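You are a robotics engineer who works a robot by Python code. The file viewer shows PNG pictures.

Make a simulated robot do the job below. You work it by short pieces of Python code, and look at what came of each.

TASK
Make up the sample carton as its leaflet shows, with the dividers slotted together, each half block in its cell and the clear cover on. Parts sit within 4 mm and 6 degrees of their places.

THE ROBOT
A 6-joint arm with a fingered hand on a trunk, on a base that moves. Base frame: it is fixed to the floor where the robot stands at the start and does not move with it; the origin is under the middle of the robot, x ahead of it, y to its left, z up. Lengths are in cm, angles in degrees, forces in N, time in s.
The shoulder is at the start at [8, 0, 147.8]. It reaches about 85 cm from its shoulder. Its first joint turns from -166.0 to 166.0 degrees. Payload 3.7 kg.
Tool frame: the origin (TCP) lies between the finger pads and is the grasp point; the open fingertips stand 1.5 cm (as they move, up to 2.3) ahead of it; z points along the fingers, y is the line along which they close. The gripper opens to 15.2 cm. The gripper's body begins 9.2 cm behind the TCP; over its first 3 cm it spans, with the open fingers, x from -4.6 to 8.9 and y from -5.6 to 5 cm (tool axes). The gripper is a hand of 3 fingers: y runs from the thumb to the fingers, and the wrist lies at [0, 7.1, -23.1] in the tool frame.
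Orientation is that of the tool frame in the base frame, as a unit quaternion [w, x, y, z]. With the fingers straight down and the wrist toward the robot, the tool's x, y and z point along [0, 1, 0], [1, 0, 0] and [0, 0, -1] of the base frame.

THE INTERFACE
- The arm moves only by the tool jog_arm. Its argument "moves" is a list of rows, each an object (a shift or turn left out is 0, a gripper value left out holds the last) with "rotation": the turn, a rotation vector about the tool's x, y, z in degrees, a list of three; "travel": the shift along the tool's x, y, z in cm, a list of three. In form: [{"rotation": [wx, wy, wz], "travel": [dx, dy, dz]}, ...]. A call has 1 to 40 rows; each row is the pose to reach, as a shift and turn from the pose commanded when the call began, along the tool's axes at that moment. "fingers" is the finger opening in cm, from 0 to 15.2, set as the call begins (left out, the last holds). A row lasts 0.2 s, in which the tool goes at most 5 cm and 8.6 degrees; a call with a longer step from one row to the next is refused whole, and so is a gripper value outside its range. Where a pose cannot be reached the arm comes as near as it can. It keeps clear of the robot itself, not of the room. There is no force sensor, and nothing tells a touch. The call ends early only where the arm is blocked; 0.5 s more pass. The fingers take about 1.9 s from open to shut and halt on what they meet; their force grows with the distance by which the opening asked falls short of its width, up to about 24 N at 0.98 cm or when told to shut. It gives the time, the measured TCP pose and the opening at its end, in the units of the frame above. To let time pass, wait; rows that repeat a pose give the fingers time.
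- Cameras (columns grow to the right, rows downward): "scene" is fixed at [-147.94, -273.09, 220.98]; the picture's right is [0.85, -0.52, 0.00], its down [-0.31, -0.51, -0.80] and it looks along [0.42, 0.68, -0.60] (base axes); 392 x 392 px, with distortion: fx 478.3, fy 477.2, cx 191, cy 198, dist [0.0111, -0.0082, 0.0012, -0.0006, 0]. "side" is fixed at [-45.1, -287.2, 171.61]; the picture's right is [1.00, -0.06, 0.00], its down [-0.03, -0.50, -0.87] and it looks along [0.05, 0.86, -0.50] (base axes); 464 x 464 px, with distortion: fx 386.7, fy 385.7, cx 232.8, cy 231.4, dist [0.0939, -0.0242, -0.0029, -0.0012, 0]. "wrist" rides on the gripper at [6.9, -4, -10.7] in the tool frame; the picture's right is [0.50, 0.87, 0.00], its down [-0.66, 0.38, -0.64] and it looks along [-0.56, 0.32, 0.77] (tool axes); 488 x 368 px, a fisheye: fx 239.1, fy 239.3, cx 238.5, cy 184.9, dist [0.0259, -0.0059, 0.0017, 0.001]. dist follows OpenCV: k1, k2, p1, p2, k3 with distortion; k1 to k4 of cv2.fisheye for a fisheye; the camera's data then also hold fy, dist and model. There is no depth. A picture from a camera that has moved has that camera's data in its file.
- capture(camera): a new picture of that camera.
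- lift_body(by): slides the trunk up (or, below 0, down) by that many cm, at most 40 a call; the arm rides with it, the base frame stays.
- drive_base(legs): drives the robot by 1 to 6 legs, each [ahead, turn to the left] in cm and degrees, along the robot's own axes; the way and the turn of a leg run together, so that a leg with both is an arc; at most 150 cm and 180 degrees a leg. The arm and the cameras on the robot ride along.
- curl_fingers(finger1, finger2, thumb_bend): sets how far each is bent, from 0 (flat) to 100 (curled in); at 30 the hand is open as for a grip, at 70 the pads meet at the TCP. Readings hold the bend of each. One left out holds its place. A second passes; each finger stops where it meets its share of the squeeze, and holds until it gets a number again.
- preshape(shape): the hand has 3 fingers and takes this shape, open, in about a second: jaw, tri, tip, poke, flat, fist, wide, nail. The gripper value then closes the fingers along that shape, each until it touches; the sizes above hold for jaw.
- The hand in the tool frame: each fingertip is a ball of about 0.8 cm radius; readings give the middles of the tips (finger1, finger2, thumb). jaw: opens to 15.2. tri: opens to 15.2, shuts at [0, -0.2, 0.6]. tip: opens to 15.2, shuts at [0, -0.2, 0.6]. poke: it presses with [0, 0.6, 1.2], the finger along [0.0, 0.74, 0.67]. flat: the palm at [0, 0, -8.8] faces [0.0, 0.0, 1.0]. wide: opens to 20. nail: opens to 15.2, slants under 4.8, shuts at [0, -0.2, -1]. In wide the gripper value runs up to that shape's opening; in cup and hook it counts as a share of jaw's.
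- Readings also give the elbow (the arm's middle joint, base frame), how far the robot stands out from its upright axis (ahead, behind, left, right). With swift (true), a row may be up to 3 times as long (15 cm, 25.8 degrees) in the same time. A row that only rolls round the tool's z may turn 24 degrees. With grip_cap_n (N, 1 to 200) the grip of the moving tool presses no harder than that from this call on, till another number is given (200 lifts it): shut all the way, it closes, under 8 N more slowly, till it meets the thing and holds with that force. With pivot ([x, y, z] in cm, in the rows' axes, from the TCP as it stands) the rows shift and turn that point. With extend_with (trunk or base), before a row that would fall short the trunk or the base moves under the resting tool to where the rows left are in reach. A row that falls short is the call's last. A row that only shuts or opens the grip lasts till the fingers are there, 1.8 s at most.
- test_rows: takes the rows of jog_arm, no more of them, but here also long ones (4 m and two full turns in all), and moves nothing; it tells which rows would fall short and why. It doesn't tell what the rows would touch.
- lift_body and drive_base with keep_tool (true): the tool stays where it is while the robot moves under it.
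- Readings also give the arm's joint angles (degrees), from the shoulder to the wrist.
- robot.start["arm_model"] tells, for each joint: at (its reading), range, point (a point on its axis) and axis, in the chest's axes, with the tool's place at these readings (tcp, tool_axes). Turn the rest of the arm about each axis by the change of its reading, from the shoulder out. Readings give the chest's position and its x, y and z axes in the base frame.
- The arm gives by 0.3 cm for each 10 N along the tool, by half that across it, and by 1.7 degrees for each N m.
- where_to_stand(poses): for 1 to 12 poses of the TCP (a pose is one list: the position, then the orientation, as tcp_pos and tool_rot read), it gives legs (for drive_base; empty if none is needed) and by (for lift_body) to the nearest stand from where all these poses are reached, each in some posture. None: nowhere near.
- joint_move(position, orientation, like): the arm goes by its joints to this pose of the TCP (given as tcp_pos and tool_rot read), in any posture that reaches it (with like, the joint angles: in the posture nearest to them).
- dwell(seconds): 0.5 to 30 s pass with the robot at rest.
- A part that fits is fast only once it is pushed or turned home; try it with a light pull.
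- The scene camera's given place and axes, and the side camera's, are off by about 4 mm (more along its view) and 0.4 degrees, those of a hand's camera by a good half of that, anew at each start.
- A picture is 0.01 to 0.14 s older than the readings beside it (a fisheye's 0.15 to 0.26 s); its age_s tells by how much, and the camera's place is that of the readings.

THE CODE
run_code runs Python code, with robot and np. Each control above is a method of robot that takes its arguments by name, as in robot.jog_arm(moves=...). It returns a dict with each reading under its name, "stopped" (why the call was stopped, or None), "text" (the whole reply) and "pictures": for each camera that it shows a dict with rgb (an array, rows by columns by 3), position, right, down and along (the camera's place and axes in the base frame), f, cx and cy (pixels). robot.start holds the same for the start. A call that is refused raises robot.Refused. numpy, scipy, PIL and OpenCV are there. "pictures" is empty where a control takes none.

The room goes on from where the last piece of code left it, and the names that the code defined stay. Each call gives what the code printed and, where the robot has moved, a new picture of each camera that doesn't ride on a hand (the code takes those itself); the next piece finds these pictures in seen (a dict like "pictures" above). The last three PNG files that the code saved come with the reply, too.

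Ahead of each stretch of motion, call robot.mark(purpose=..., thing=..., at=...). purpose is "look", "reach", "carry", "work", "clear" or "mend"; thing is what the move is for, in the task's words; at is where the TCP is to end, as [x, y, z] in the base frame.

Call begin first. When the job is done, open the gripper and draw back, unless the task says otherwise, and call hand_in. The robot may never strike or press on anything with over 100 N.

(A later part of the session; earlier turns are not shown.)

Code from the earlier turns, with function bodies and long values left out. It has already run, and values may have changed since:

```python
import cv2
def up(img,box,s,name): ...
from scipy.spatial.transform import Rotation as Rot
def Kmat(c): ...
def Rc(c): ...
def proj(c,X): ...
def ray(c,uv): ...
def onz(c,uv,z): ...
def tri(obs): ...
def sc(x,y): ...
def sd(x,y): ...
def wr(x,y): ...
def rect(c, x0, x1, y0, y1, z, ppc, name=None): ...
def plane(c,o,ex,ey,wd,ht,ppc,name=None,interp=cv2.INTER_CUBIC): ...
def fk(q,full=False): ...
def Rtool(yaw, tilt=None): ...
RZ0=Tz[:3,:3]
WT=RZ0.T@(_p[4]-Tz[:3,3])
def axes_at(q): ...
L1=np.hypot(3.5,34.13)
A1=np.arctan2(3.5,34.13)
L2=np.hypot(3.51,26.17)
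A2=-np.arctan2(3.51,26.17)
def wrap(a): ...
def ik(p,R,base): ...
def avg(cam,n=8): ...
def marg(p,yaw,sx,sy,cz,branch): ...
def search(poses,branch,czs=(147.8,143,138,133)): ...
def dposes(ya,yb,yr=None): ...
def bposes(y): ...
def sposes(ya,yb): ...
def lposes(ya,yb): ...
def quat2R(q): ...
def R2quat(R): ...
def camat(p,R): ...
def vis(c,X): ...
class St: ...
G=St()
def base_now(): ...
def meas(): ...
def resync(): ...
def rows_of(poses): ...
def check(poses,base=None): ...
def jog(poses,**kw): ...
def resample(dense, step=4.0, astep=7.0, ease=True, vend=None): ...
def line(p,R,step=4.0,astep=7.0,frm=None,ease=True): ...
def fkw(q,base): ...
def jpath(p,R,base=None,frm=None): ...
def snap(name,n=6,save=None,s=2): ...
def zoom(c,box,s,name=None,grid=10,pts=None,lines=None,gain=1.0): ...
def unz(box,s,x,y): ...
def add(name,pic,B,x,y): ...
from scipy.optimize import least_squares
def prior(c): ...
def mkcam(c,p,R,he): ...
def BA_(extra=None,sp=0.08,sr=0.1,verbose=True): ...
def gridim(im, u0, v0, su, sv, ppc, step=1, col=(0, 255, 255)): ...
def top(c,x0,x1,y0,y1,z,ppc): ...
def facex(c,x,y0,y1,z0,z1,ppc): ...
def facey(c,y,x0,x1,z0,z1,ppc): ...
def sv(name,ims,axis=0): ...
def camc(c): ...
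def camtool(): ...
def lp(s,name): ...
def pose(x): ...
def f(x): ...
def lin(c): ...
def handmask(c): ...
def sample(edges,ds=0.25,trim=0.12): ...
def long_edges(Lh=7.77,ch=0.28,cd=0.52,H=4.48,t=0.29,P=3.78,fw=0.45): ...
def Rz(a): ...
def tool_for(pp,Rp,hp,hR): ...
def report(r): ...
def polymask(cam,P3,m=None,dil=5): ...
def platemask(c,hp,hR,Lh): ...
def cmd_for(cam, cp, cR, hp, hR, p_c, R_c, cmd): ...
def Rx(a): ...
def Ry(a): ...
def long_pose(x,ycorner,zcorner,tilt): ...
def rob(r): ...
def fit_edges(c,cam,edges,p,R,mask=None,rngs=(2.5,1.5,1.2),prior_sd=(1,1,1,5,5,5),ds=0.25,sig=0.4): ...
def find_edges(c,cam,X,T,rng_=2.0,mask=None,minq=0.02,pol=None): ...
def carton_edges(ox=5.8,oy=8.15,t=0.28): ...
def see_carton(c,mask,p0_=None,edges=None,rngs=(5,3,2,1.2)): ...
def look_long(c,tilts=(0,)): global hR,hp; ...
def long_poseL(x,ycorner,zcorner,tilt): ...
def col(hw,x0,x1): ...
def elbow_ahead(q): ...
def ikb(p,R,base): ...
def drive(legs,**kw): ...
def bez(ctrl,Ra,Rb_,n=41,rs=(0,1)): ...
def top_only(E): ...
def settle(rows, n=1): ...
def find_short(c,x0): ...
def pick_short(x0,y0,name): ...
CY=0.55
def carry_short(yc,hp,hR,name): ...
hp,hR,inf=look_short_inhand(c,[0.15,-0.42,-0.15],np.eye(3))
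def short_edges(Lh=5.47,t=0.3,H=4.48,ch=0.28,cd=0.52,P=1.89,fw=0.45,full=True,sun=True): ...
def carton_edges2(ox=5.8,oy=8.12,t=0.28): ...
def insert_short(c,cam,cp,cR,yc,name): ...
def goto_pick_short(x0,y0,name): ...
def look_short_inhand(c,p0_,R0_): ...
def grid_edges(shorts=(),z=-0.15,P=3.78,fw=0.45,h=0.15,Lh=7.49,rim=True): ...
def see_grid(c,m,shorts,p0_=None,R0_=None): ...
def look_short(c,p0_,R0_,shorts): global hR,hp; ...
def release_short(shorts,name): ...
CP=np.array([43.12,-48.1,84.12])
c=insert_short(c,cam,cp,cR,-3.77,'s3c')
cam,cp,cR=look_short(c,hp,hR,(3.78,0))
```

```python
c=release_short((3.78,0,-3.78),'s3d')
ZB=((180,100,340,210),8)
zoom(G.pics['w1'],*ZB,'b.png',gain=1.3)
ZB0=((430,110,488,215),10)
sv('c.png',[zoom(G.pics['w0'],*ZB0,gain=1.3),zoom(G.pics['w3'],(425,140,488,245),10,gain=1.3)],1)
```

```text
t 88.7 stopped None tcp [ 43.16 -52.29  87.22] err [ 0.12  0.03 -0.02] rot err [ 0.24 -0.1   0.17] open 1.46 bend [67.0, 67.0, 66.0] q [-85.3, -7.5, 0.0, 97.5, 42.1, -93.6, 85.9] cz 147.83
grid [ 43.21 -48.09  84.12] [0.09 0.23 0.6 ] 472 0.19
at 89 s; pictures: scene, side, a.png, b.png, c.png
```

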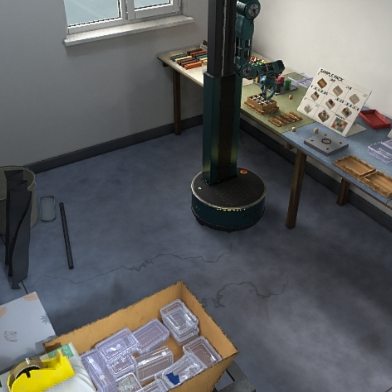

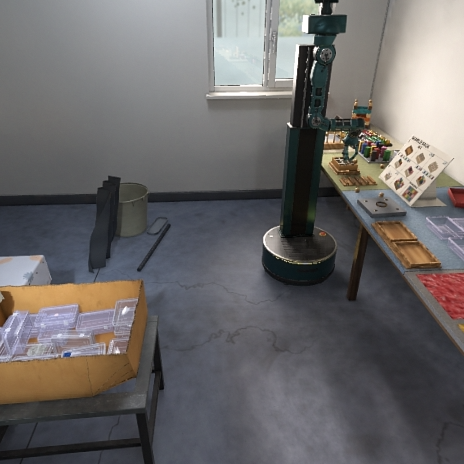

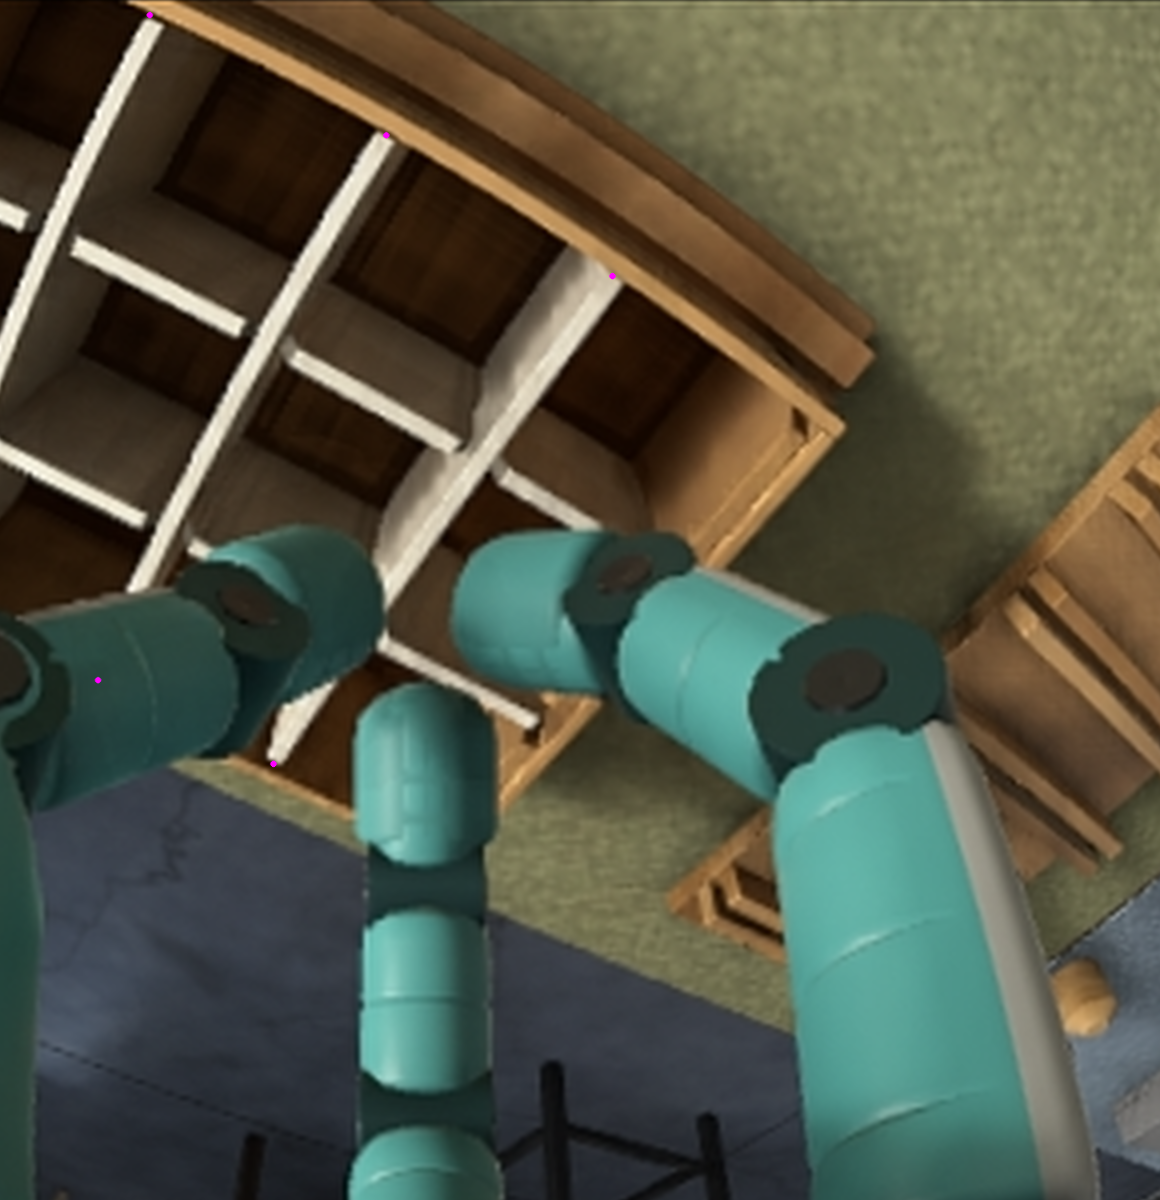

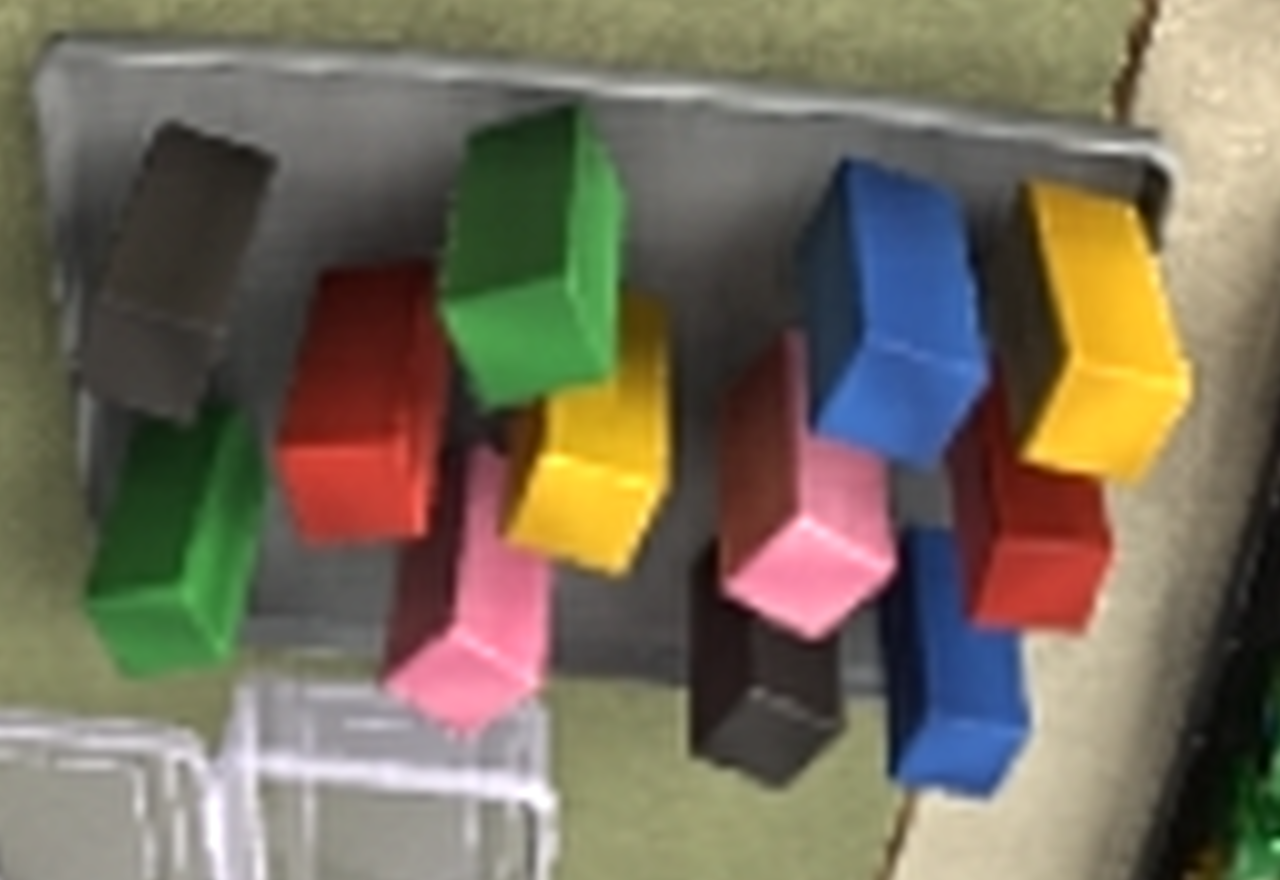

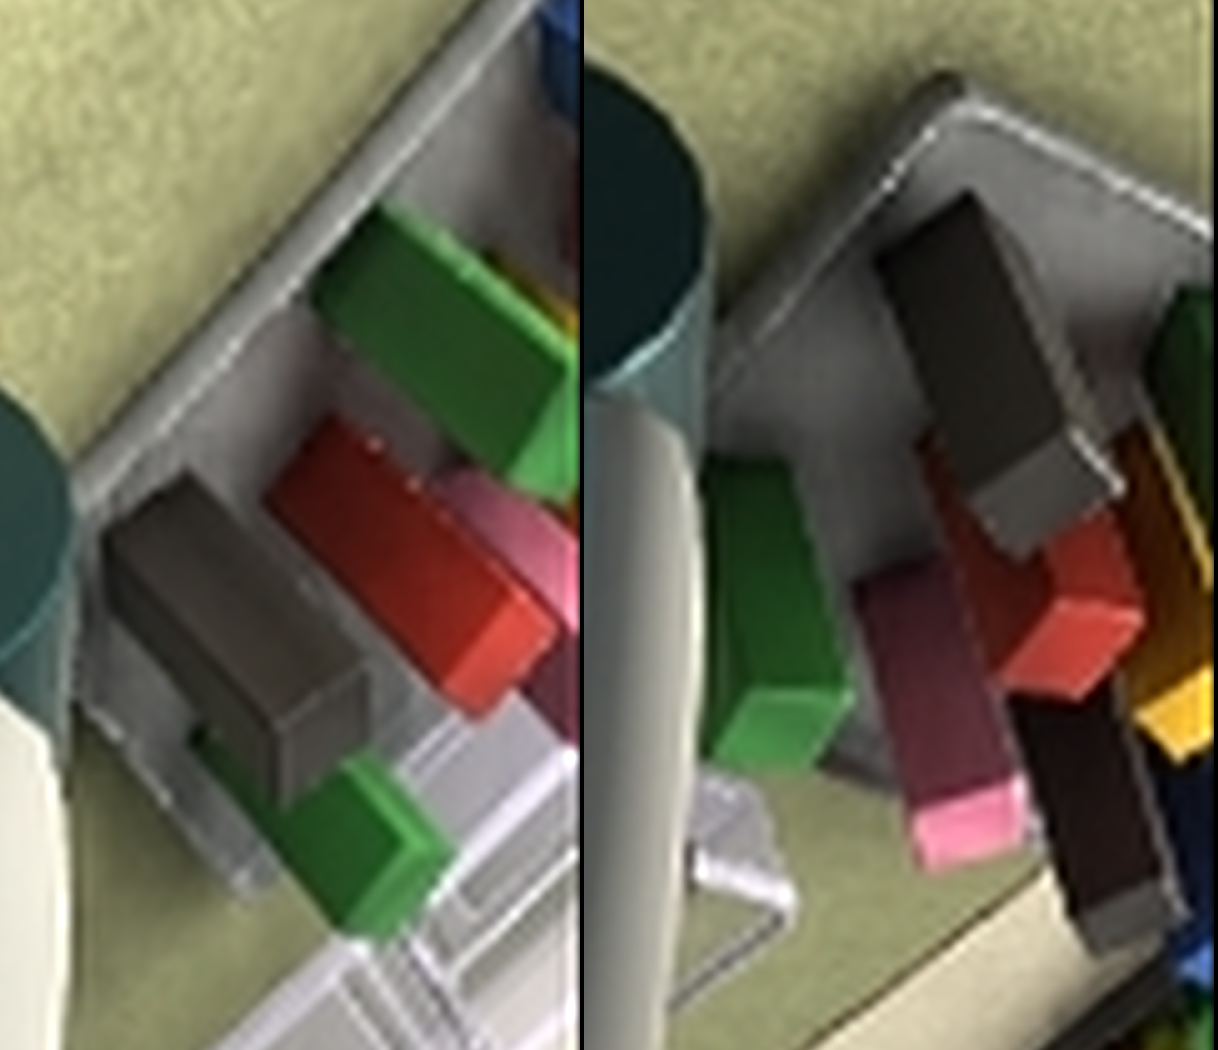

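```python
TC={'K1':[(100,300),(222,328),(190,420),(78,388)],'G1':[(442,296),(571,278),(613,376),(487,408)],'B1':[(868,338),(986,368),(930,470),(815,432)],'Y1':[(1075,362),(1190,378),(1135,483),(1022,460)],
'R1':[(278,448),(403,443),(425,537),(303,543)],'Y2':[(547,452),(660,478),(620,575),(505,542)],'P1':[(805,516),(896,570),(815,638),(722,585)],'R2':[(998,538),(1113,545),(1083,633),(970,627)],
'G2':[(88,598),(184,585),(224,662),(127,677)],'P2':[(460,628),(543,685),(465,735),(385,685)],'K2':[(760,686),(845,728),(782,787),(695,750)],'B2':[(930,720),(1030,725),(990,797),(895,788)]}
c1,c0,c3=G.cams['w1'],G.cams['w0'],G.cams['w3']; Z3b=((425,140,488,245),10)
for a,b0,b3 in zip(TC['K1'],[(275,722),(365,660),(368,740),(282,810)],[(970,497),(1075,432),(1122,490),(1020,555)]):
    print(tri([(c1,unz(*ZB,*a)),(c0,unz(*ZB0,*b0)),(c3,unz(*Z3b,b3[0]-584,b3[1]))]))
for a,b0,b3 in zip(TC['R1'][:2],[(445,688),(520,590)],[(1003,678),(1062,597)]):
    print(tri([(c1,unz(*ZB,*a)),(c0,unz(*ZB0,*b0)),(c3,unz(*Z3b,b3[0]-584,b3[1]))]))
print('bottom',tri([(c1,unz(*ZB,168,120)),(c0,unz(*ZB0,103,540)),(c3,unz(*Z3b,873-584,262))]),tri([(c1,unz(*ZB,277,160)),(c0,unz(*ZB0,185,470)),(c3,unz(*Z3b,968-584,190))]))
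ZT=86.0
BL={}
for n,cs in TC.items():
    Q=onz(c1,[unz(*ZB,*a) for a in cs],ZT)[:,:2]; m=Q.mean(0); z4=np.mean([(complex(*(q-m))/abs(complex(*(q-m))))**4 for q in Q])
    yaw=(np.degrees(np.angle(z4))/4+45+45)%90-45
    BL[n]=np.array([m[0],m[1],yaw]); print(n,BL[n],np.linalg.norm(Q-np.roll(Q,1,0),axis=1))
```

```text
(array([ 67.28, -36.64,  84.49]), [array([1.6, 4.5]), array([-0.6,  1.7]), array([ 1.6, -4.4])])
(array([ 66.59, -34.12,  84.54]), [array([-0.2, -0.8]), array([-2.4, -1.2]), array([0.6, 3.6])])
(array([ 66.29, -34.65,  86.79]), [array([-1.9, -5.9]), array([ 1.3, -1.2]), array([-1.6,  4.6])])
(array([ 67.01, -37.03,  86.74]), [array([-0.9,  0.2]), array([2.9, 0.5]), array([-0.9, -3.1])])
(array([ 70.64, -32.64,  85.31]), [array([0.9, 4.5]), array([0.3, 1.4]), array([ 1.2, -4.9])])
(array([ 70.58, -29.96,  84.03]), [array([0.4, 1.6]), array([-2.8, -0.7]), array([1.2, 1.6])])
bottom (array([ 67.28, -36.74,  77.43]), [array([0.6, 5.6]), array([-0.8,  0.7]), array([ 1.9, -4.6])]) (array([ 66.83, -34.17,  77.23]), [array([-0.4, -1. ]), array([-2.8, -1.2]), array([0.7, 4.2])])
K1 [ 66.64 -35.46 -15.24] [2.62 2.68 2.81 2.6 ]
G1 [ 65.26 -27.26  21.23] [3.1  2.71 2.68 2.88]
B1 [ 65.91 -19.28 -12.38] [2.77 2.65 3.05 2.79]
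Y1 [ 65.76 -14.73  -5.86] [2.89 2.59 3.12 2.72]
R1 [ 70.11 -30.97  10.36] [2.96 2.84 2.88 2.91]
Y2 [ 70.04 -25.73 -12.6 ] [2.98 2.58 3.2  2.82]
P1 [ 71.39 -20.32 -30.97] [2.9  2.75 2.92 2.87]
R2 [ 70.88 -14.87   2.51] [2.96 2.72 2.95 2.79]
G2 [ 75.38 -35.96  17.17] [2.93 2.61 2.8  2.77]
P2 [ 76.25 -28.21 -38.91] [2.97 2.78 2.9  2.66]
K2 [ 77.21 -20.32 -25.84] [2.96 2.69 2.84 2.72]
B2 [ 77.28 -15.31  -2.56] [2.82 2.58 3.   2.59]
at 89 s; pictures: none, as the robot has not moved
```

```python
for a,b0 in zip(TC['K1']+[(168,120),(277,160)],[(275,722),(365,660),(368,740),(282,810),(103,540),(185,470)]): print(tri([(c1,unz(*ZB,*a)),(c0,unz(*ZB0,*b0))]))
for a,b0 in zip(TC['R1'][:2]+[(325,270)],[(445,688),(520,590),(263,497)]): print(tri([(c1,unz(*ZB,*a)),(c0,unz(*ZB0,*b0))]))
for bt,tp in [((168,120),(100,300)),((277,160),(222,328)),((578,100),(571,278)),((845,157),(868,338)),((1030,180),(1075,362)),((790,328),(805,516))]:
    b=onz(c1,unz(*ZB,*bt),78.65)[0]; dd=ray(c1,unz(*ZB,*tp))[0]; t=((b-c1['position'])[:2]@dd[:2])/(dd[:2]@dd[:2]); print(b,c1['position']+t*dd)
```

```text
(array([ 65.53, -36.48,  85.33]), [array([ 0.5, -0.3]), array([-0.1,  0.5])])
(array([ 66.1 , -33.91,  85.42]), [array([-0.2,  0.1]), array([ 0. , -0.2])])
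(array([ 68.8 , -34.79,  85.46]), [array([-0.2,  0.1]), array([ 0. , -0.2])])
(array([ 68.03, -37.34,  85.57]), [array([-0.4,  0.2]), array([ 0.1, -0.4])])
(array([ 65.08, -36.53,  78.88]), [array([-0.5,  0.3]), array([ 0.1, -0.5])])
(array([ 66.33, -33.91,  78.38]), [array([-0.2,  0.1]), array([ 0. , -0.2])])
(array([ 69.08, -32.67,  85.8 ]), [array([ 0., -0.]), array([-0.,  0.])])
(array([ 68.83, -29.89,  85.57]), [array([-0.1,  0. ]), array([ 0. , -0.1])])
(array([ 69.46, -32.69,  78.5 ]), [array([ 0., -0.]), array([-0.,  0.])])
[ 65.16 -36.48  78.65] [ 65.18 -36.42  85.88]
[ 66.12 -33.83  78.65] [ 66.1  -33.89  85.38]
[ 63.76 -26.69  78.65] [ 63.75 -26.49  85.71]
[ 64.55 -20.28  78.65] [ 64.53 -20.2   85.67]
[ 64.54 -15.76  78.65] [ 64.51 -15.7   85.66]
[ 69.82 -20.82  78.65] [ 69.79 -20.68  85.63]
at 89 s; pictures: none, as the robot has not moved
```

```python
ZT=85.65; HB=1.4
for n,cs in TC.items():
    Q=onz(c1,[unz(*ZB,*a) for a in cs],ZT)[:,:2]; BL[n][:2]=Q.mean(0)
YC=1.2; GD=0.65   # block centre along tool y; depth of the tip centres under the block's top
FD=np.array([[0.866,0.5],[-0.866,0.5],[0,-1.]])
def finger_pts(rs):
    o=[]
    for d_,r in zip(FD,rs):
        a=np.array([r,0.6]); b=np.array([r+1.85,-1.25]); m=np.array([4.0+0.62*r,-4.4])
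        for t in np.linspace(0,1,6): q=a+(b-a)*t; o.append([d_[0]*q[0],d_[1]*q[0],q[1],0.82+0.08*t])
        for t in (0.3,0.6): q=b+(m-b)*t; o.append([d_[0]*q[0],d_[1]*q[0],q[1],0.95])
    return np.array(o)
def boxdist(X,cx,cy,yaw,ztop,h=HB):
    q=(X[:,:2]-[cx,cy])@Rz(yaw)[:2,:2]; d_=np.c_[np.abs(q)-h,X[:,2]-ztop]
    return np.linalg.norm(np.maximum(d_,0),axis=1)+np.minimum(d_.max(1),0)
FO=finger_pts((3.0,3.0,1.45))
def grasp_pose(n,k,b=None):
    b=BL[n] if b is None else b; R=Rtool(b[2]+90*k); return np.array([b[0],b[1],ZT-GD+0.6])-YC*R[:,1],R
def clear_tab():
    CL={}
    for n in BL:
        for k in range(4):
            p,R=grasp_pose(n,k); X=p+FO[:,:3]@R.T
            for m in BL:
                if m!=n: CL[n,k,m]=float((boxdist(X,*BL[m],ZT)-FO[:,3]).min())
    return CL
CL=clear_tab(); names=list(BL)
for n in names: print(n,BL[n],[ (int(BL[n][2]+90*k),[m for m in names if m!=n and CL[n,k,m]<0.2]) for k in range(4)])
def fastq(p,R,sx,sy,cz):
    wv=np.array(p)+R@WT-[sx,sy,cz]; r=np.hypot(wv[0],wv[1]); d_=np.linalg.norm(wv); cc=(d_*d_-L1*L1-L2*L2)/(2*L1*L2)
    if cc>1: return None
    e=np.arccos(cc); f=np.arctan2(r,-wv[2])-np.arctan2(L2*np.sin(e),L1+L2*np.cos(e))+e-A2; az=np.arctan2(wv[1],wv[0])
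    ca,sa,cf,sf=np.cos(az),np.sin(az),np.cos(f),np.sin(f)
    R3=np.array([[ca,-sa,0],[sa,ca,0],[0,0,1]])@np.array([[cf,0,-sf],[0,1,0],[sf,0,cf]]); M=R3.T@R@RZ0.T
    return r,np.degrees(e+A1-A2),-np.degrees(np.arctan2(M[1,2],M[0,2])),-np.degrees(np.arccos(M[2,2])),-np.degrees(np.arctan2(M[2,1],-M[2,0]))
print(fastq(G.p,G.R,base_now()[0]+0.16,base_now()[1]-8,147.8))
def fm(p,R,sx,sy,cz,br):
    q=fastq(p,R,sx,sy,cz)
    if q is None or np.sign(q[4])!=br: return -50
    return min((q[0]-10)*2,q[1]-28,147-q[1],q[3]+115,172-abs(q[4]))
CELL={(i,j):CP+Rz(CY)@[3.78*(1-i),3.78*(1.5-j),0] for i in range(3) for j in range(4)}
WANT={(0,0):'B',(0,1):'G',(0,2):'Y',(0,3):'R',(1,0):'P',(1,1):'K',(1,2):'K',(1,3):'P',(2,0):'R',(2,1):'Y',(2,2):'G',(2,3):'B'}
from functools import lru_cache
def best_order(opts):
    @lru_cache(None)
    def rec(rem):
        if not rem: return 9,()
        done=12-len(rem); b=(-9,())
        for n in rem:
            if done<4: ok=n[0] in 'BGYR' and sum(m[0]==n[0] for m in rem)==2
            elif done<8: ok=n[0] in 'PK'
            else: ok=True
            if not ok: continue
            rest=tuple(m for m in rem if m!=n)
            cs=[(min([CL[n,k,m] for m in rest]+[3]),k) for k in opts[n]]
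            if not cs: continue
            cl,k=max(cs)
            if cl<=b[0]: continue
            v,seq=rec(rest)
            if min(v,cl)>b[0]: b=(min(v,cl),((n,k,round(cl,2)),)+seq)
        return b
    return rec(tuple(names))
print(best_order({n:range(4) for n in names}))
res=[]
GP={(n,k):grasp_pose(n,k) for n in names for k in range(4)}
RK=[Rtool(CY+90*k) for k in range(4)]
for br in (1,-1):
  for cz in (147.8,143,138):
    for sx in range(22,42,3):
      for sy in range(-62,-2,3):
        cm=min(max(min(fm(CELL[ij]*[1,1,0]+[0,0,z]-YC*RK[k][:,1],RK[k],sx,sy,cz,br) for z in (87,94)) for k in range(4)) for ij in [(0,0),(0,3),(2,0),(2,3),(1,1),(1,2)])
        if cm<3: continue
        opts={n:[k for k in range(4) if min(fm(GP[n,k][0]+[0,0,dz],GP[n,k][1],sx,sy,cz,br) for dz in (0,7.5))>3] for n in names}
        if min(len(o) for o in opts.values())==0: continue
        v,seq=best_order(opts); res.append((round(v,2),round(cm,1),br,cz,sx,sy,seq))
res.sort(key=lambda r:-r[0]); print(len(res))
for r in res[:12]: print(r)
```

```text
K1 [ 66.94 -35.56 -15.24] [(-15, ['R1']), (74, []), (164, []), (254, [])]
G1 [ 65.54 -27.27  21.23] [(21, []), (111, ['Y2']), (201, ['Y2']), (291, ['Y2'])]
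B1 [ 66.2  -19.2  -12.38] [(-12, ['Y1']), (77, ['P1']), (167, ['Y1', 'P1']), (257, ['Y1', 'P1'])]
Y1 [ 66.04 -14.6   -5.86] [(-5, ['B1']), (84, ['B1', 'R2']), (174, ['B1', 'R2']), (264, ['R2'])]
R1 [ 70.44 -31.02  10.36] [(10, ['Y2']), (100, []), (190, ['Y2']), (280, ['Y2'])]
Y2 [ 70.37 -25.72 -12.6 ] [(-12, ['G1', 'R1', 'P1']), (77, ['R1']), (167, ['R1', 'P1']), (257, ['G1', 'P1'])]
P1 [ 71.74 -20.25 -30.97] [(-30, ['B1', 'Y2']), (59, ['Y2', 'K2']), (149, ['R2']), (239, ['B1'])]
R2 [ 71.22 -14.74   2.51] [(2, ['Y1', 'P1']), (92, ['Y1', 'P1']), (182, ['P1']), (272, ['Y1'])]
G2 [ 75.77 -36.06  17.17] [(17, []), (107, []), (197, []), (287, [])]
P2 [ 76.65 -28.23 -38.91] [(-38, []), (51, []), (141, []), (231, [])]
K2 [ 77.62 -20.25 -25.84] [(-25, []), (64, []), (154, ['B2']), (244, ['P1', 'B2'])]
B2 [ 77.69 -15.18  -2.56] [(-2, ['K2']), (87, ['K2']), (177, ['K2']), (267, [])]
(np.float64(25.114453962691897), np.float64(97.71539596002684), np.float64(41.91798254488327), np.float64(-93.63525619907129), np.float64(86.18869313291513))
(0.46279476848750845, (('R1', 1, 0.46), ('G1', 0, 1.83), ('Y2', 1, 1.3), ('B2', 3, 0.48), ('K1', 3, 3), ('P2', 1, 2.46), ('K2', 2, 2.15), ('P1', 1, 0.54), ('R2', 2, 1.79), ('Y1', 3, 2.0), ('B1', 3, 3), ('G2', 3, 3)))
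53
(-0.12, np.float64(9.5), 1, 147.8, 37, -11, (('R1', 2, 0.07), ('Y2', 2, 0.13), ('G1', 2, 1.62), ('B2', 3, 0.48), ('K1', 2, 2.42), ('P1', 3, -0.12), ('P2', 3, 2.21), ('K2', 3, 2.77), ('R2', 2, 1.79), ('Y1', 3, 2.0), ('B1', 3, 3), ('G2', 2, 3)))
(-0.12, np.float64(8.7), 1, 147.8, 37, -8, (('R1', 2, 0.07), ('Y2', 2, 0.13), ('G1', 2, 1.62), ('B2', 3, 0.48), ('K1', 2, 2.42), ('P1', 3, -0.12), ('P2', 3, 2.21), ('K2', 3, 2.77), ('R2', 2, 1.79), ('Y1', 3, 2.0), ('B1', 3, 3), ('G2', 2, 3)))
(-0.12, np.float64(6.2), 1, 147.8, 40, -11, (('R1', 2, 0.07), ('Y2', 2, 0.13), ('G1', 2, 1.62), ('B2', 3, 0.48), ('K1', 2, 2.42), ('P1', 3, -0.12), ('P2', 3, 2.21), ('K2', 3, 2.77), ('R2', 2, 1.79), ('Y1', 3, 2.0), ('B1', 3, 3), ('G2', 2, 3)))
(-0.27, np.float64(12.9), 1, 147.8, 34, -11, (('Y1', 3, -0.27), ('R1', 2, 0.07), ('G2', 2, 3), ('B2', 3, 0.48), ('K1', 3, 2.54), ('P1', 3, -0.12), ('P2', 3, 0.65), ('K2', 3, 2.77), ('B1', 3, 1.99), ('Y2', 2, 0.89), ('G1', 2, 3), ('R2', 3, 3)))
(-0.27, np.float64(4.8), 1, 147.8, 40, -14, (('Y1', 3, -0.27), ('R1', 2, 0.07), ('G2', 2, 3), ('B2', 3, 0.48), ('K1', 2, 2.09), ('P1', 3, -0.12), ('P2', 3, 0.65), ('K2', 3, 2.77), ('B1', 3, 1.99), ('Y2', 2, 0.89), ('G1', 2, 3), ('R2', 3, 3)))
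(-0.35, np.float64(7.1), 1, 147.8, 34, -29, (('Y1', 3, -0.27), ('B1', 3, -0.3), ('R1', 2, 0.07), ('G2', 2, 3), ('K1', 3, 2.54), ('P1', 3, 0.58), ('P2', 3, 0.65), ('K2', 3, -0.3), ('Y2', 3, -0.35), ('G1', 2, 3), ('R2', 3, 0.51), ('B2', 3, 3)))
(-0.35, np.float64(12.4), 1, 147.8, 34, -26, (('Y1', 3, -0.27), ('B1', 3, -0.3), ('R1', 2, 0.07), ('G2', 2, 3), ('K1', 3, 2.54), ('P1', 3, 0.58), ('P2', 3, 0.65), ('K2', 3, -0.3), ('Y2', 3, -0.35), ('G1', 2, 3), ('R2', 3, 0.51), ('B2', 3, 3)))
(-0.35, np.float64(12.9), 1, 147.8, 34, -23, (('Y1', 3, -0.27), ('B1', 3, -0.3), ('R1', 2, 0.07), ('G2', 2, 3), ('K1', 3, 2.54), ('P1', 3, 0.58), ('P2', 3, 0.65), ('K2', 3, -0.3), ('Y2', 3, -0.35), ('G1', 2, 3), ('R2', 3, 0.51), ('B2', 3, 3)))
(-0.35, np.float64(12.3), 1, 147.8, 34, -20, (('Y1', 3, -0.27), ('B1', 3, -0.3), ('R1', 2, 0.07), ('G2', 2, 3), ('K1', 3, 2.54), ('P1', 3, 0.58), ('P2', 3, 0.65), ('K2', 3, -0.3), ('Y2', 3, -0.35), ('G1', 2, 3), ('R2', 3, 0.51), ('B2', 3, 3)))
(-0.35, np.float64(12.1), 1, 147.8, 34, -17, (('Y1', 3, -0.27), ('B1', 3, -0.3), ('R1', 2, 0.07), ('G2', 2, 3), ('K1', 3, 2.54), ('P1', 3, 0.58), ('P2', 3, 0.65), ('K2', 3, -0.3), ('Y2', 3, -0.35), ('G1', 2, 3), ('R2', 3, 0.51), ('B2', 3, 3)))
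(-0.35, np.float64(12.3), 1, 147.8, 34, -14, (('Y1', 3, -0.27), ('B1', 3, -0.3), ('R1', 2, 0.07), ('G2', 2, 3), ('K1', 3, 2.54), ('P1', 3, 0.58), ('P2', 3, 0.65), ('K2', 3, -0.3), ('Y2', 3, -0.35), ('G1', 2, 3), ('R2', 3, 0.51), ('B2', 3, 3)))
(-0.35, np.float64(7.2), 1, 147.8, 37, -29, (('Y1', 3, -0.27), ('B1', 3, -0.3), ('R1', 2, 0.07), ('G2', 2, 3), ('K1', 3, 2.54), ('P1', 3, 0.58), ('P2', 3, 0.65), ('K2', 3, -0.3), ('Y2', 3, -0.35), ('G1', 2, 3), ('R2', 3, 0.51), ('B2', 3, 3)))
at 89 s; pictures: none, as the robot has not moved
```

```python
GD=0.6
def grasp_pose(n,k,yc=1.2,b=None):
    b=BL[n] if b is None else b; R=Rtool(b[2]+90*k); return np.array([b[0],b[1],ZT-GD+0.6])-yc*R[:,1],R
YCS=(0.8,1.0,1.2)
CL={}
for n in names:
    for k in range(4):
        for yc in YCS:
            F=finger_pts((2.87,2.87,2.2-yc+0.3)); p,R=grasp_pose(n,k,yc); X=p+F[:,:3]@R.T
            for m in names:
                if m!=n: CL[n,(k,yc),m]=float((boxdist(X,*BL[m],ZT)-F[:,3]).min())
res=[]
for br in (1,-1):
  for cz in (147.8,144):
    for sx in range(28,42,3):
      for sy in range(-44,-8,3):
        cm=min(max(min(fm(CELL[ij]*[1,1,0]+[0,0,z]-YC*RK[k][:,1],RK[k],sx,sy,cz,br) for z in (87,94)) for k in range(4)) for ij in [(0,0),(0,3),(2,0),(2,3),(1,1),(1,2)])
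        if cm<3: continue
        MM={(n,k):min(fm(GP[n,k][0]+[0,0,dz],GP[n,k][1],sx,sy,cz,br) for dz in (0,7.5)) for n in names for k in range(4)}
        opts={n:[(k,yc) for k in range(4) if MM[n,k]>2 for yc in YCS] for n in names}
        if min(len(o) for o in opts.values())==0: continue
        v,seq=best_order(opts); res.append((round(v,2),round(float(cm),1),round(float(min(MM[s_[0],s_[1][0]] for s_ in seq)),1),br,cz,sx,sy,seq))
res.sort(key=lambda r:(-r[0],-r[2])); print(len(res))
seen_=set()
for r in res:
    key=(r[0],r[3])
    if key in seen_: print('   ',r[:7]) if r[0]>-0.05 else None; continue
    seen_.add(key); print(r)
```

```text
54
(0.01, 6.2, 4.1, 1, 147.8, 40, -11, (('R1', (2, 0.8), 0.3), ('Y2', (2, 0.8), 0.34), ('G1', (2, 1.2), 1.76), ('B2', (3, 0.8), 0.62), ('K1', (2, 1.2), 2.55), ('P1', (3, 1.2), 0.01), ('P2', (3, 1.2), 2.29), ('K2', (3, 0.8), 3), ('R2', (2, 1.2), 1.85), ('Y1', (3, 1.2), 2.01), ('B1', (3, 1.2), 3), ('G2', (2, 1.2), 3)))
    (0.01, 9.5, 3.4, 1, 147.8, 37, -11)
    (0.01, 12.9, 2.7, 1, 147.8, 34, -11)
(-0.13, 4.8, 3.2, 1, 147.8, 40, -14, (('Y1', (3, 0.8), -0.13), ('R1', (2, 0.8), 0.3), ('G2', (2, 1.2), 3), ('B2', (3, 0.8), 0.62), ('K1', (2, 1.2), 2.22), ('P1', (3, 1.2), 0.01), ('P2', (3, 1.2), 0.77), ('K2', (3, 0.8), 3), ('B1', (3, 1.2), 2.04), ('Y2', (2, 1.2), 0.92), ('G1', (2, 1.2), 3), ('R2', (3, 1.2), 3)))
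(-0.24, 7.2, 9.9, 1, 147.8, 37, -29, (('Y1', (3, 0.8), -0.13), ('B1', (3, 0.8), -0.06), ('R1', (2, 0.8), 0.3), ('G2', (2, 1.2), 3), ('K1', (3, 0.8), 2.67), ('P1', (3, 1.0), 0.63), ('P2', (3, 1.2), 0.77), ('K2', (3, 1.2), -0.22), ('Y2', (3, 1.2), -0.24), ('G1', (2, 1.2), 3), ('R2', (3, 1.2), 0.64), ('B2', (3, 1.2), 3)))
(-0.3, 6.8, 6.7, -1, 147.8, 40, -11, (('G1', (1, 0.8), 0.06), ('B1', (1, 0.8), 0.26), ('Y1', (1, 1.2), -0.3), ('R1', (1, 1.2), 0.59), ('K1', (1, 1.2), 2.22), ('P1', (2, 1.2), 0.1), ('P2', (1, 0.8), 1.81), ('K2', (1, 1.2), 1.24), ('Y2', (1, 1.2), 3), ('R2', (1, 0.8), 0.87), ('G2', (1, 1.2), 3), ('B2', (1, 1.2), 3)))
(-0.32, 3.6, 9.4, -1, 147.8, 34, -11, (('G1', (1, 0.8), 0.06), ('B1', (1, 0.8), 0.26), ('Y1', (1, 1.2), -0.3), ('R1', (1, 1.2), 0.59), ('K1', (1, 1.2), 2.22), ('P1', (2, 1.2), 0.1), ('P2', (2, 1.2), 1.63), ('K2', (2, 1.2), -0.32), ('Y2', (1, 1.2), 3), ('R2', (1, 0.8), 0.87), ('G2', (1, 1.2), 3), ('B2', (1, 1.2), 3)))
(-0.54, 6.8, 8.8, -1, 147.8, 31, -26, (('G1', (1, 0.8), 0.06), ('Y1', (2, 0.8), -0.54), ('B1', (2, 0.8), -0.17), ('R1', (1, 1.2), 0.59), ('K1', (1, 1.2), 2.22), ('P1', (2, 1.2), 0.1), ('P2', (2, 1.2), 1.63), ('K2', (2, 1.2), -0.32), ('Y2', (2, 1.2), 3), ('G2', (1, 1.2), 3), ('B2', (2, 1.2), 3), ('R2', (2, 1.2), 3)))
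at 89 s; pictures: none, as the robot has not moved
```

```python
SEQ=[('R1',2),('Y2',2),('G1',2),('B2',3),('K1',2),('P1',3),('P2',3),('K2',3),('R2',3),('Y1',3),('B1',3),('G2',2)]
out=[]
for cz in (147.8,146,144):
  for sx in np.arange(30,41,1.):
    for sy in np.arange(-16,-2,1.):
        cm=min(min(fm(CELL[ij]*[1,1,0]+[0,0,z]-YC*RK[2][:,1],RK[2],sx,sy,cz,1) for z in (86.4,94)) for ij in [(0,0),(0,3),(2,0),(2,3)])
        ms=[min(fm(GP[n,k][0]+[0,0,dz],GP[n,k][1],sx,sy,cz,1) for dz in (0,7.8)) for n,k in SEQ]
        out.append((round(min(cm,min(ms)),1),sx,sy,cz,round(cm,1),np.round(ms)))
out.sort(key=lambda o:-o[0])
for o in out[:8]: print(o)
def sim_legs(b,legs,n=12):
    x,y,h=b[:3]; o=[]
    for a,t in legs:
        for i in range(n):
            hm=np.radians(h+t/n/2); x+=a/n*np.cos(hm); y+=a/n*np.sin(hm); h+=t/n; o.append((x,y,h,b[3]))
    return o
def colx(b): return max((np.array([b[0],b[1],0])+Rz(b[2])@[x,y,0])[0] for x in (-17,-6) for y in (-10.7,10.7))
b=base_now(); print(b)
legs=[[-50.2,0],[15.5,88.8]]
bs=sim_legs(b,legs); print(bs[-1],max(colx(q) for q in bs))
for pk,yk in (([50,-42,95],225),([52,-40,95],220),([55,-38,95],225)):
    print(pk,yk,[round(float(ikb(pk,Rtool(yk),q)[0])) for q in [b]+bs],[int(np.sign(ikb(pk,Rtool(yk),q)[1][6])) for q in [b]+bs][:3])
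```

```text
(np.float64(5.6), np.float64(35.0), np.float64(-10.0), 147.8, np.float64(12.1), array([41.,  7., 34., 14., 21., 21., 12., 19.,  6.,  7.,  6.,  9.]))
(np.float64(5.6), np.float64(36.0), np.float64(-11.0), 147.8, np.float64(10.6), array([40.,  6., 33., 14., 21., 21., 20., 24.,  6.,  7.,  7., 17.]))
(np.float64(5.1), np.float64(38.0), np.float64(-12.0), 147.8, np.float64(8.0), array([40.,  5., 33., 13., 22., 20., 25., 22.,  5.,  7.,  6., 27.]))
(np.float64(4.9), np.float64(37.0), np.float64(-11.0), 147.8, np.float64(9.5), array([40.,  6., 33., 13., 22., 20., 24., 23.,  5.,  7.,  6., 21.]))
(np.float64(4.8), np.float64(35.0), np.float64(-11.0), 147.8, np.float64(11.8), array([39.,  5., 34., 15., 20., 22., 15., 21.,  6.,  8.,  7., 13.]))
(np.float64(4.8), np.float64(36.0), np.float64(-10.0), 147.8, np.float64(11.0), array([41.,  7., 33., 13., 22., 20., 17., 23.,  5.,  6.,  6., 14.]))
(np.float64(4.8), np.float64(40.0), np.float64(-13.0), 147.8, np.float64(5.3), array([39.,  5., 32., 12., 23., 20., 23., 21.,  5.,  8.,  6., 35.]))
(np.float64(4.5), np.float64(37.0), np.float64(-12.0), 147.8, np.float64(9.1), array([39.,  5., 33., 14., 21., 21., 26., 23.,  6.,  8.,  7., 24.]))
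(18.09, -50.67, np.float64(-88.81390956981329), 147.83)
(np.float64(27.054207817604087), np.float64(-10.281501836328825), np.float64(-0.013909569813284506), 147.83) 28.57691540521872
[50, -42, 95] 225 [14, 21, 25, 25, 26, 27, 24, 20, 18, 16, 15, 16, 18, 16, 14, 12, 10, 8, 6, 4, 2, 0, -1, -3, -4] [1, 1, 1]
[52, -40, 95] 220 [6, 13, 21, 25, 26, 28, 30, 26, 24, 22, 21, 21, 22, 20, 18, 16, 14, 13, 11, 9, 7, 5, 3, 2, 0] [1, 1, 1]
[55, -38, 95] 225 [12, 18, 21, 24, 26, 28, 30, 27, 25, 23, 22, 22, 23, 21, 19, 17, 15, 13, 12, 10, 8, 6, 4, 2, 1] [1, 1, 1]
at 89 s; pictures: none, as the robot has not moved
```

```python
def solve_legs(b,tx,ty,th,t1=2.0):
    f=lambda v:np.array(sim_legs(b,[[v[0],t1],[v[1],th-b[2]-t1]],30)[-1][:2])-[tx,ty]
    v=least_squares(f,[-50,16]).x; return [[float(v[0]),t1],[float(v[1]),float(th-b[2]-t1)]]
legs=solve_legs(b,28,-10.7,0); bs=sim_legs(b,legs); print(legs,bs[-1],[round(colx(q),1) for q in bs])
cand=[]
for x in (50,53,56,59):
  for y in (-44,-41,-38,-35,-32):
    for yk in range(205,240,3):
        qs=[ikb([x,y,93],Rtool(yk),q) for q in [b]+bs]
        if all(q[1] is not None and q[1][6]>0 for q in qs): cand.append((round(min(float(min(q[0],q[1][3]-30)) for q in qs),1),x,y,yk))
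cand.sort(reverse=True); print(cand[:5])
_,x,y,yk=cand[0]; pk=np.array([x,y,93.]); Rk=Rtool(yk)
robot.mark(purpose='reach',thing='red half block',at=[70.4,-31,86])
rows=resample(bez([G.p,G.p+[1,1,5],pk],G.R,Rk),step=3.2,astep=8); print(len(rows),check(rows))
if cand[0][0]>4 and check(rows)>3:
    jog(rows,fingers=4.2)
    c=snap('t0',n=6,save='a.png')
    keep=(G.p.copy(),G.R.copy())
    r=drive(legs,keep_tool=True); print(r['text'])
    c=snap('t1',n=6,save='b.png')
```

```text
[[-51.23198559897025, 2.0], [18.002349625809124, 86.81390956981329]] (np.float64(28.006622560889447), np.float64(-10.706249554003309), np.float64(4.796163466380676e-14), 147.83) [np.float64(28.6), np.float64(28.4), np.float64(28.3), np.float64(28.1), np.float64(28.0), np.float64(27.8), np.float64(27.6), np.float64(27.4), np.float64(27.2), np.float64(27.0), np.float64(26.7), np.float64(26.5), np.float64(25.8), np.float64(25.1), np.float64(24.4), np.float64(23.8), np.float64(23.3), np.float64(22.8), np.float64(22.5), np.float64(22.2), np.float64(22.0), np.float64(21.9), np.float64(21.9), np.float64(22.0)]
[(6.9, 56, -38, 220), (6.4, 59, -35, 226), (6.2, 59, -35, 223), (5.7, 59, -35, 229), (5.7, 56, -35, 223)]
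9 7.175369854940982
t 91.0 stopped None tcp [ 55.83 -37.88  93.03] err [-0.17  0.12  0.03] rot err [-0.1   0.05  0.2 ] open 4.29 bend [59.0, 59.0, 59.0] q [-115.6, 10.7, 0.0, 89.3, 9.8, -61.3, 164.9] cz 147.83
t 113.9 stopped None tcp [ 56.29 -37.43  92.99] err [0. 0. 0.] rot err [0. 0. 0.] open 4.29 bend [59.0, 59.0, 59.0] q [65.3, 7.3, 0.0, 93.8, 40.9, -107.7, 85.9] cz 147.8
(27.84, -11.51, np.float64(1.524317870772312), 147.8)
t: 113.9
tcp_pos: [56.29, -37.43, 92.99]
tool_rot: [0.0, 0.909, -0.416, 0.003]
opening: 4.29
shape: jaw
bend: [59.0, 59.0, 59.0]
fingertips: [[2.58, 1.54, 0.67], [-2.63, 1.51, 0.63], [0.01, -2.86, 0.57]]
joint angles: [65.3, 7.3, 0.0, 93.8, 40.9, -107.7, 85.9]
elbow: [39.54, -18.43, 114.33]
trunk travel left (down, up): [-83.9, 0.1]
robot x, y, heading: [27.83, -11.52, 1.4]
stands out: [38.2, 26.8, 30.4, 37.0]
chest position: [27.84, -11.51, 147.8]
chest axes: [[0.9996, 0.0266, 0.0], [-0.0266, 0.9996, 0.0001], [0.0, -0.0001, 1.0]]
at 114 s; pictures: scene, side, a.png, b.png
```

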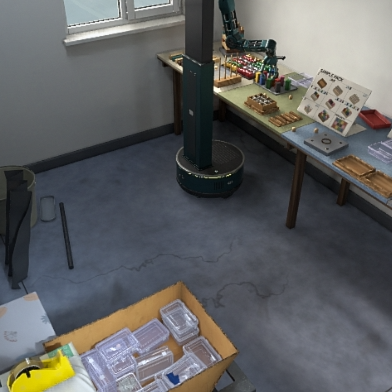

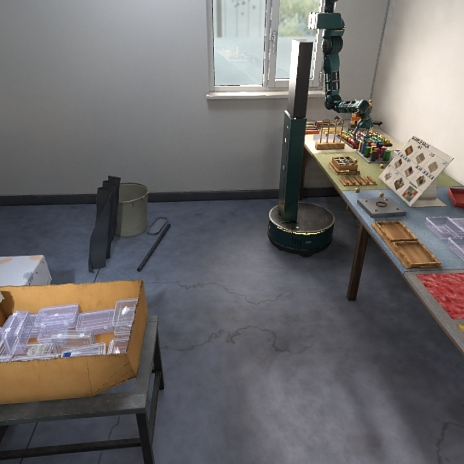

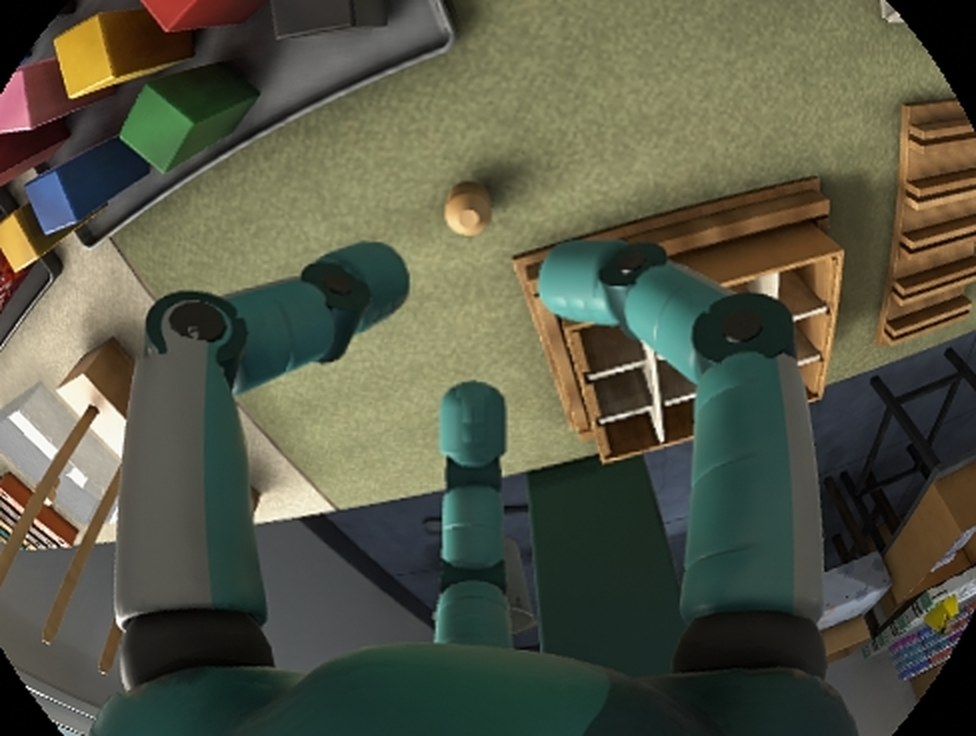

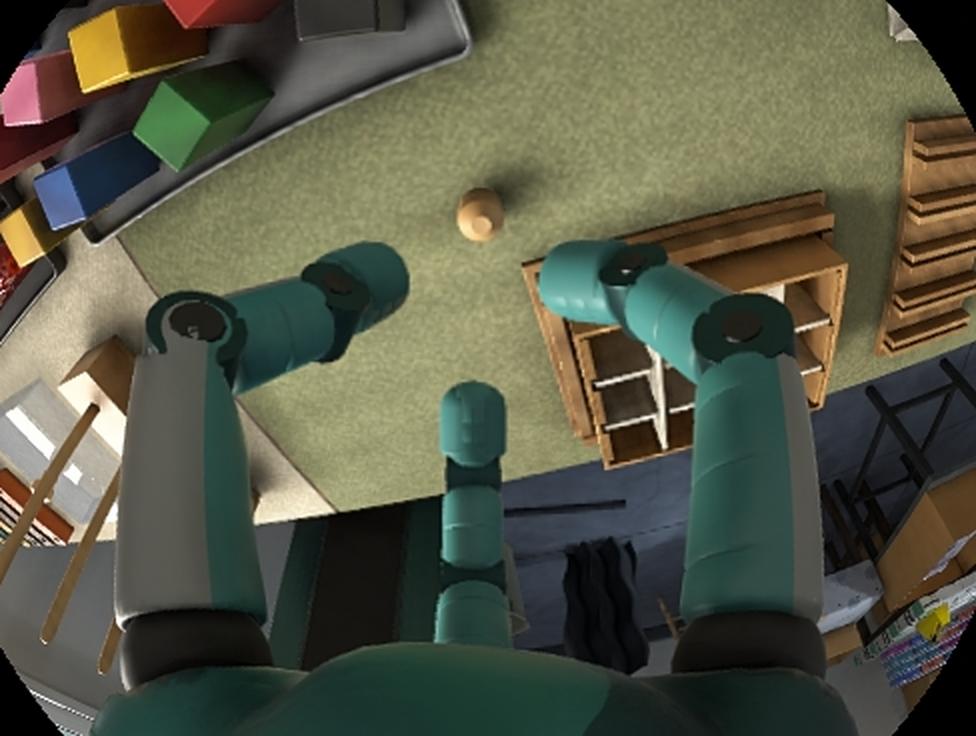

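```python
G.p,G.R=prior(G.pics['t1'])
def box_edges(cam_local,h=None,H=7.0,ins=0.03):
    # box frame: origin at the top's centre, z up; edges seen from cam_local
    h=HB if h is None else h; E=[]; cs=[(1,1),(-1,1),(-1,-1),(1,-1)]
    nrm=[(0,1),(-1,0),(0,-1),(1,0)]; visf=[np.dot(cam_local[:2],n)>h+0.3 for n in nrm]
    for i in range(4):
        a,b_=np.array(cs[i])*(h-ins),np.array(cs[(i+1)%4])*(h-ins)
        E.append(((a[0],a[1],-ins),(b_[0],b_[1],-ins),None,9))
        if visf[i]: E.append(((a[0],a[1],-H+ins),(b_[0],b_[1],-H+ins),None,7))
        if visf[i] or visf[i-1]: E.append(((a[0],a[1],-0.2),(a[0],a[1],-H+0.2),None,14))
    return E
def box_mask(cam,p,R,m=None,dil=3,H=7.0):
    m=np.zeros((368,488),np.uint8) if m is None else m.copy()
    pts=np.array([p+R@[x*HB,y*HB,z] for x in (-1,1) for y in (-1,1) for z in np.linspace(0,-H,4)])
    uv=proj(cam,pts); q=np.zeros_like(m)
    if np.abs(uv-[240,185]).max()<420: cv2.fillConvexPoly(q,cv2.convexHull(np.round(uv).astype(np.int32)),1)
    return m|cv2.dilate(q,np.ones((dil,dil),np.uint8))
LEFT=list(names)
def bpose(n): return np.array([BL[n][0],BL[n][1],ZT]),Rz(BL[n][2])
def fit_block(c,cam,n,m0,zsd=0.03,rngs=(6,4,2.5,1.5),h=None,start=None):
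    p,R=bpose(n) if start is None else start; m=m0; dn=np.linalg.norm((p-cam['position'])[:2])
    for o in LEFT:
        if o!=n and np.linalg.norm(BL[o][:2]-cam['position'][:2])<dn: m=box_mask(cam,*bpose(o),m,5)
    E=box_edges(R.T@(cam['position']-p),h); best=None
    for off in ([0,0,0],[0.2,0,0],[-0.2,0,0],[0,0.2,0],[0,-0.2,0]):
        t=fit_edges(c,cam,E,p+off,R,m,rngs=rngs,prior_sd=(0.5,0.5,zsd,0.05,0.05,5))
        s_=np.mean([min(abs(v),0.8) for v in t[2]['per'] if v is not None] or [9])-0.004*t[2]['n']
        if best is None or s_<best[0]: best=(s_,)+t
    return best[1:]
def yaw_of(R): return np.degrees(np.arctan2(R[1,0],R[0,0]))
def hover_path(ph,Rg,zmid=None,step=3.6):
    a=G.p; zm=max(a[2],ph[2])+1.0 if zmid is None else zmid
    return resample(bez([a,[a[0],a[1],zm],[ph[0],ph[1],zm],ph],G.R,Rg,n=61,rs=(0,0.9)),step=step,astep=8)
pg,Rg=grasp_pose('R1',2,0.9)
rows=settle(hover_path(pg+[0,0,3.0],Rg,zmid=93)); print(len(rows),check(rows))
jog(rows)
c=snap('b0',n=8); cam=camc(c); m0=handmask(c); L_=[]
for n in ('R1','Y2','G1','K1','P2','G2','P1','B1'):
    try:
        p,R,inf=fit_block(c,cam,n,m0); print(n,p,round(yaw_of(R),1),'was',BL[n],inf['n'],round(inf['mad'],2),inf['per']); L_+=inf['lines']
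    except Exception as e: print(n,'-',e)
zoom(cam,(60,0,440,300),3,'a.png'); zoom(cam,(60,0,440,300),3,'b.png',lines=L_);
```

```text
9 9.809566061911326
t 115.9 stopped None tcp [ 71.23 -30.86  88.59] err [-0.09 -0.   -0.06] rot err [-0.07 -0.09  0.03] open 4.29 bend [59.0, 59.0, 59.0] q [37.4, 9.3, 0.0, 81.5, 30.9, -64.4, 126.7] cz 147.8
R1 [ 70.27 -31.14  85.67] 9.4 was [ 70.44 -31.02  10.36] 52 0.44 [-0.32, 0.03, None, -0.41, -1.48, -2.08, 1.37, -0.59, 0.02]
Y2 [ 70.13 -25.94  85.68] -13.8 was [ 70.37 -25.72 -12.6 ] 57 0.38 [-0.9, 2.02, -0.38, -0.1, None, -0.48, -0.2, -0.82, 0.06]
G1 [ 65.32 -27.51  85.65] 23.8 was [ 65.54 -27.27  21.23] 41 0.3 [0.43, None, 0.05, 0.2, None, -0.28, -1.58, None, 2.11]
K1 [ 66.88 -35.89  85.66] -13.0 was [ 66.94 -35.56 -15.24] 42 0.51 [None, 1.13, 0.12, -0.19, None, 0.55, -0.07]
P2 [ 76.45 -28.53  85.68] -39.7 was [ 76.65 -28.23 -38.91] 63 0.25 [-1.19, 0.1, None, -0.11, -1.02, -1.08, 1.77, -0.1, 0.03]
G2 [ 75.6  -36.18  85.64] 19.0 was [ 75.77 -36.06  17.17] 24 0.09 [0.07, None, 0.11, -0.01]
P1 [ 71.48 -20.47  85.68] -29.4 was [ 71.74 -20.25 -30.97] 55 0.36 [-0.54, 1.85, -0.27, -0.14, None, -1.18, -0.31, None, 0.1]
B1 [ 66.01 -19.36  85.66] -14.4 was [ 66.2  -19.2  -12.38] 48 0.2 [-0.11, 1.45, -0.09, -0.32, None, None, 0.16, None, -0.22]
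at 116 s; pictures: scene, side, a.png, b.png
```

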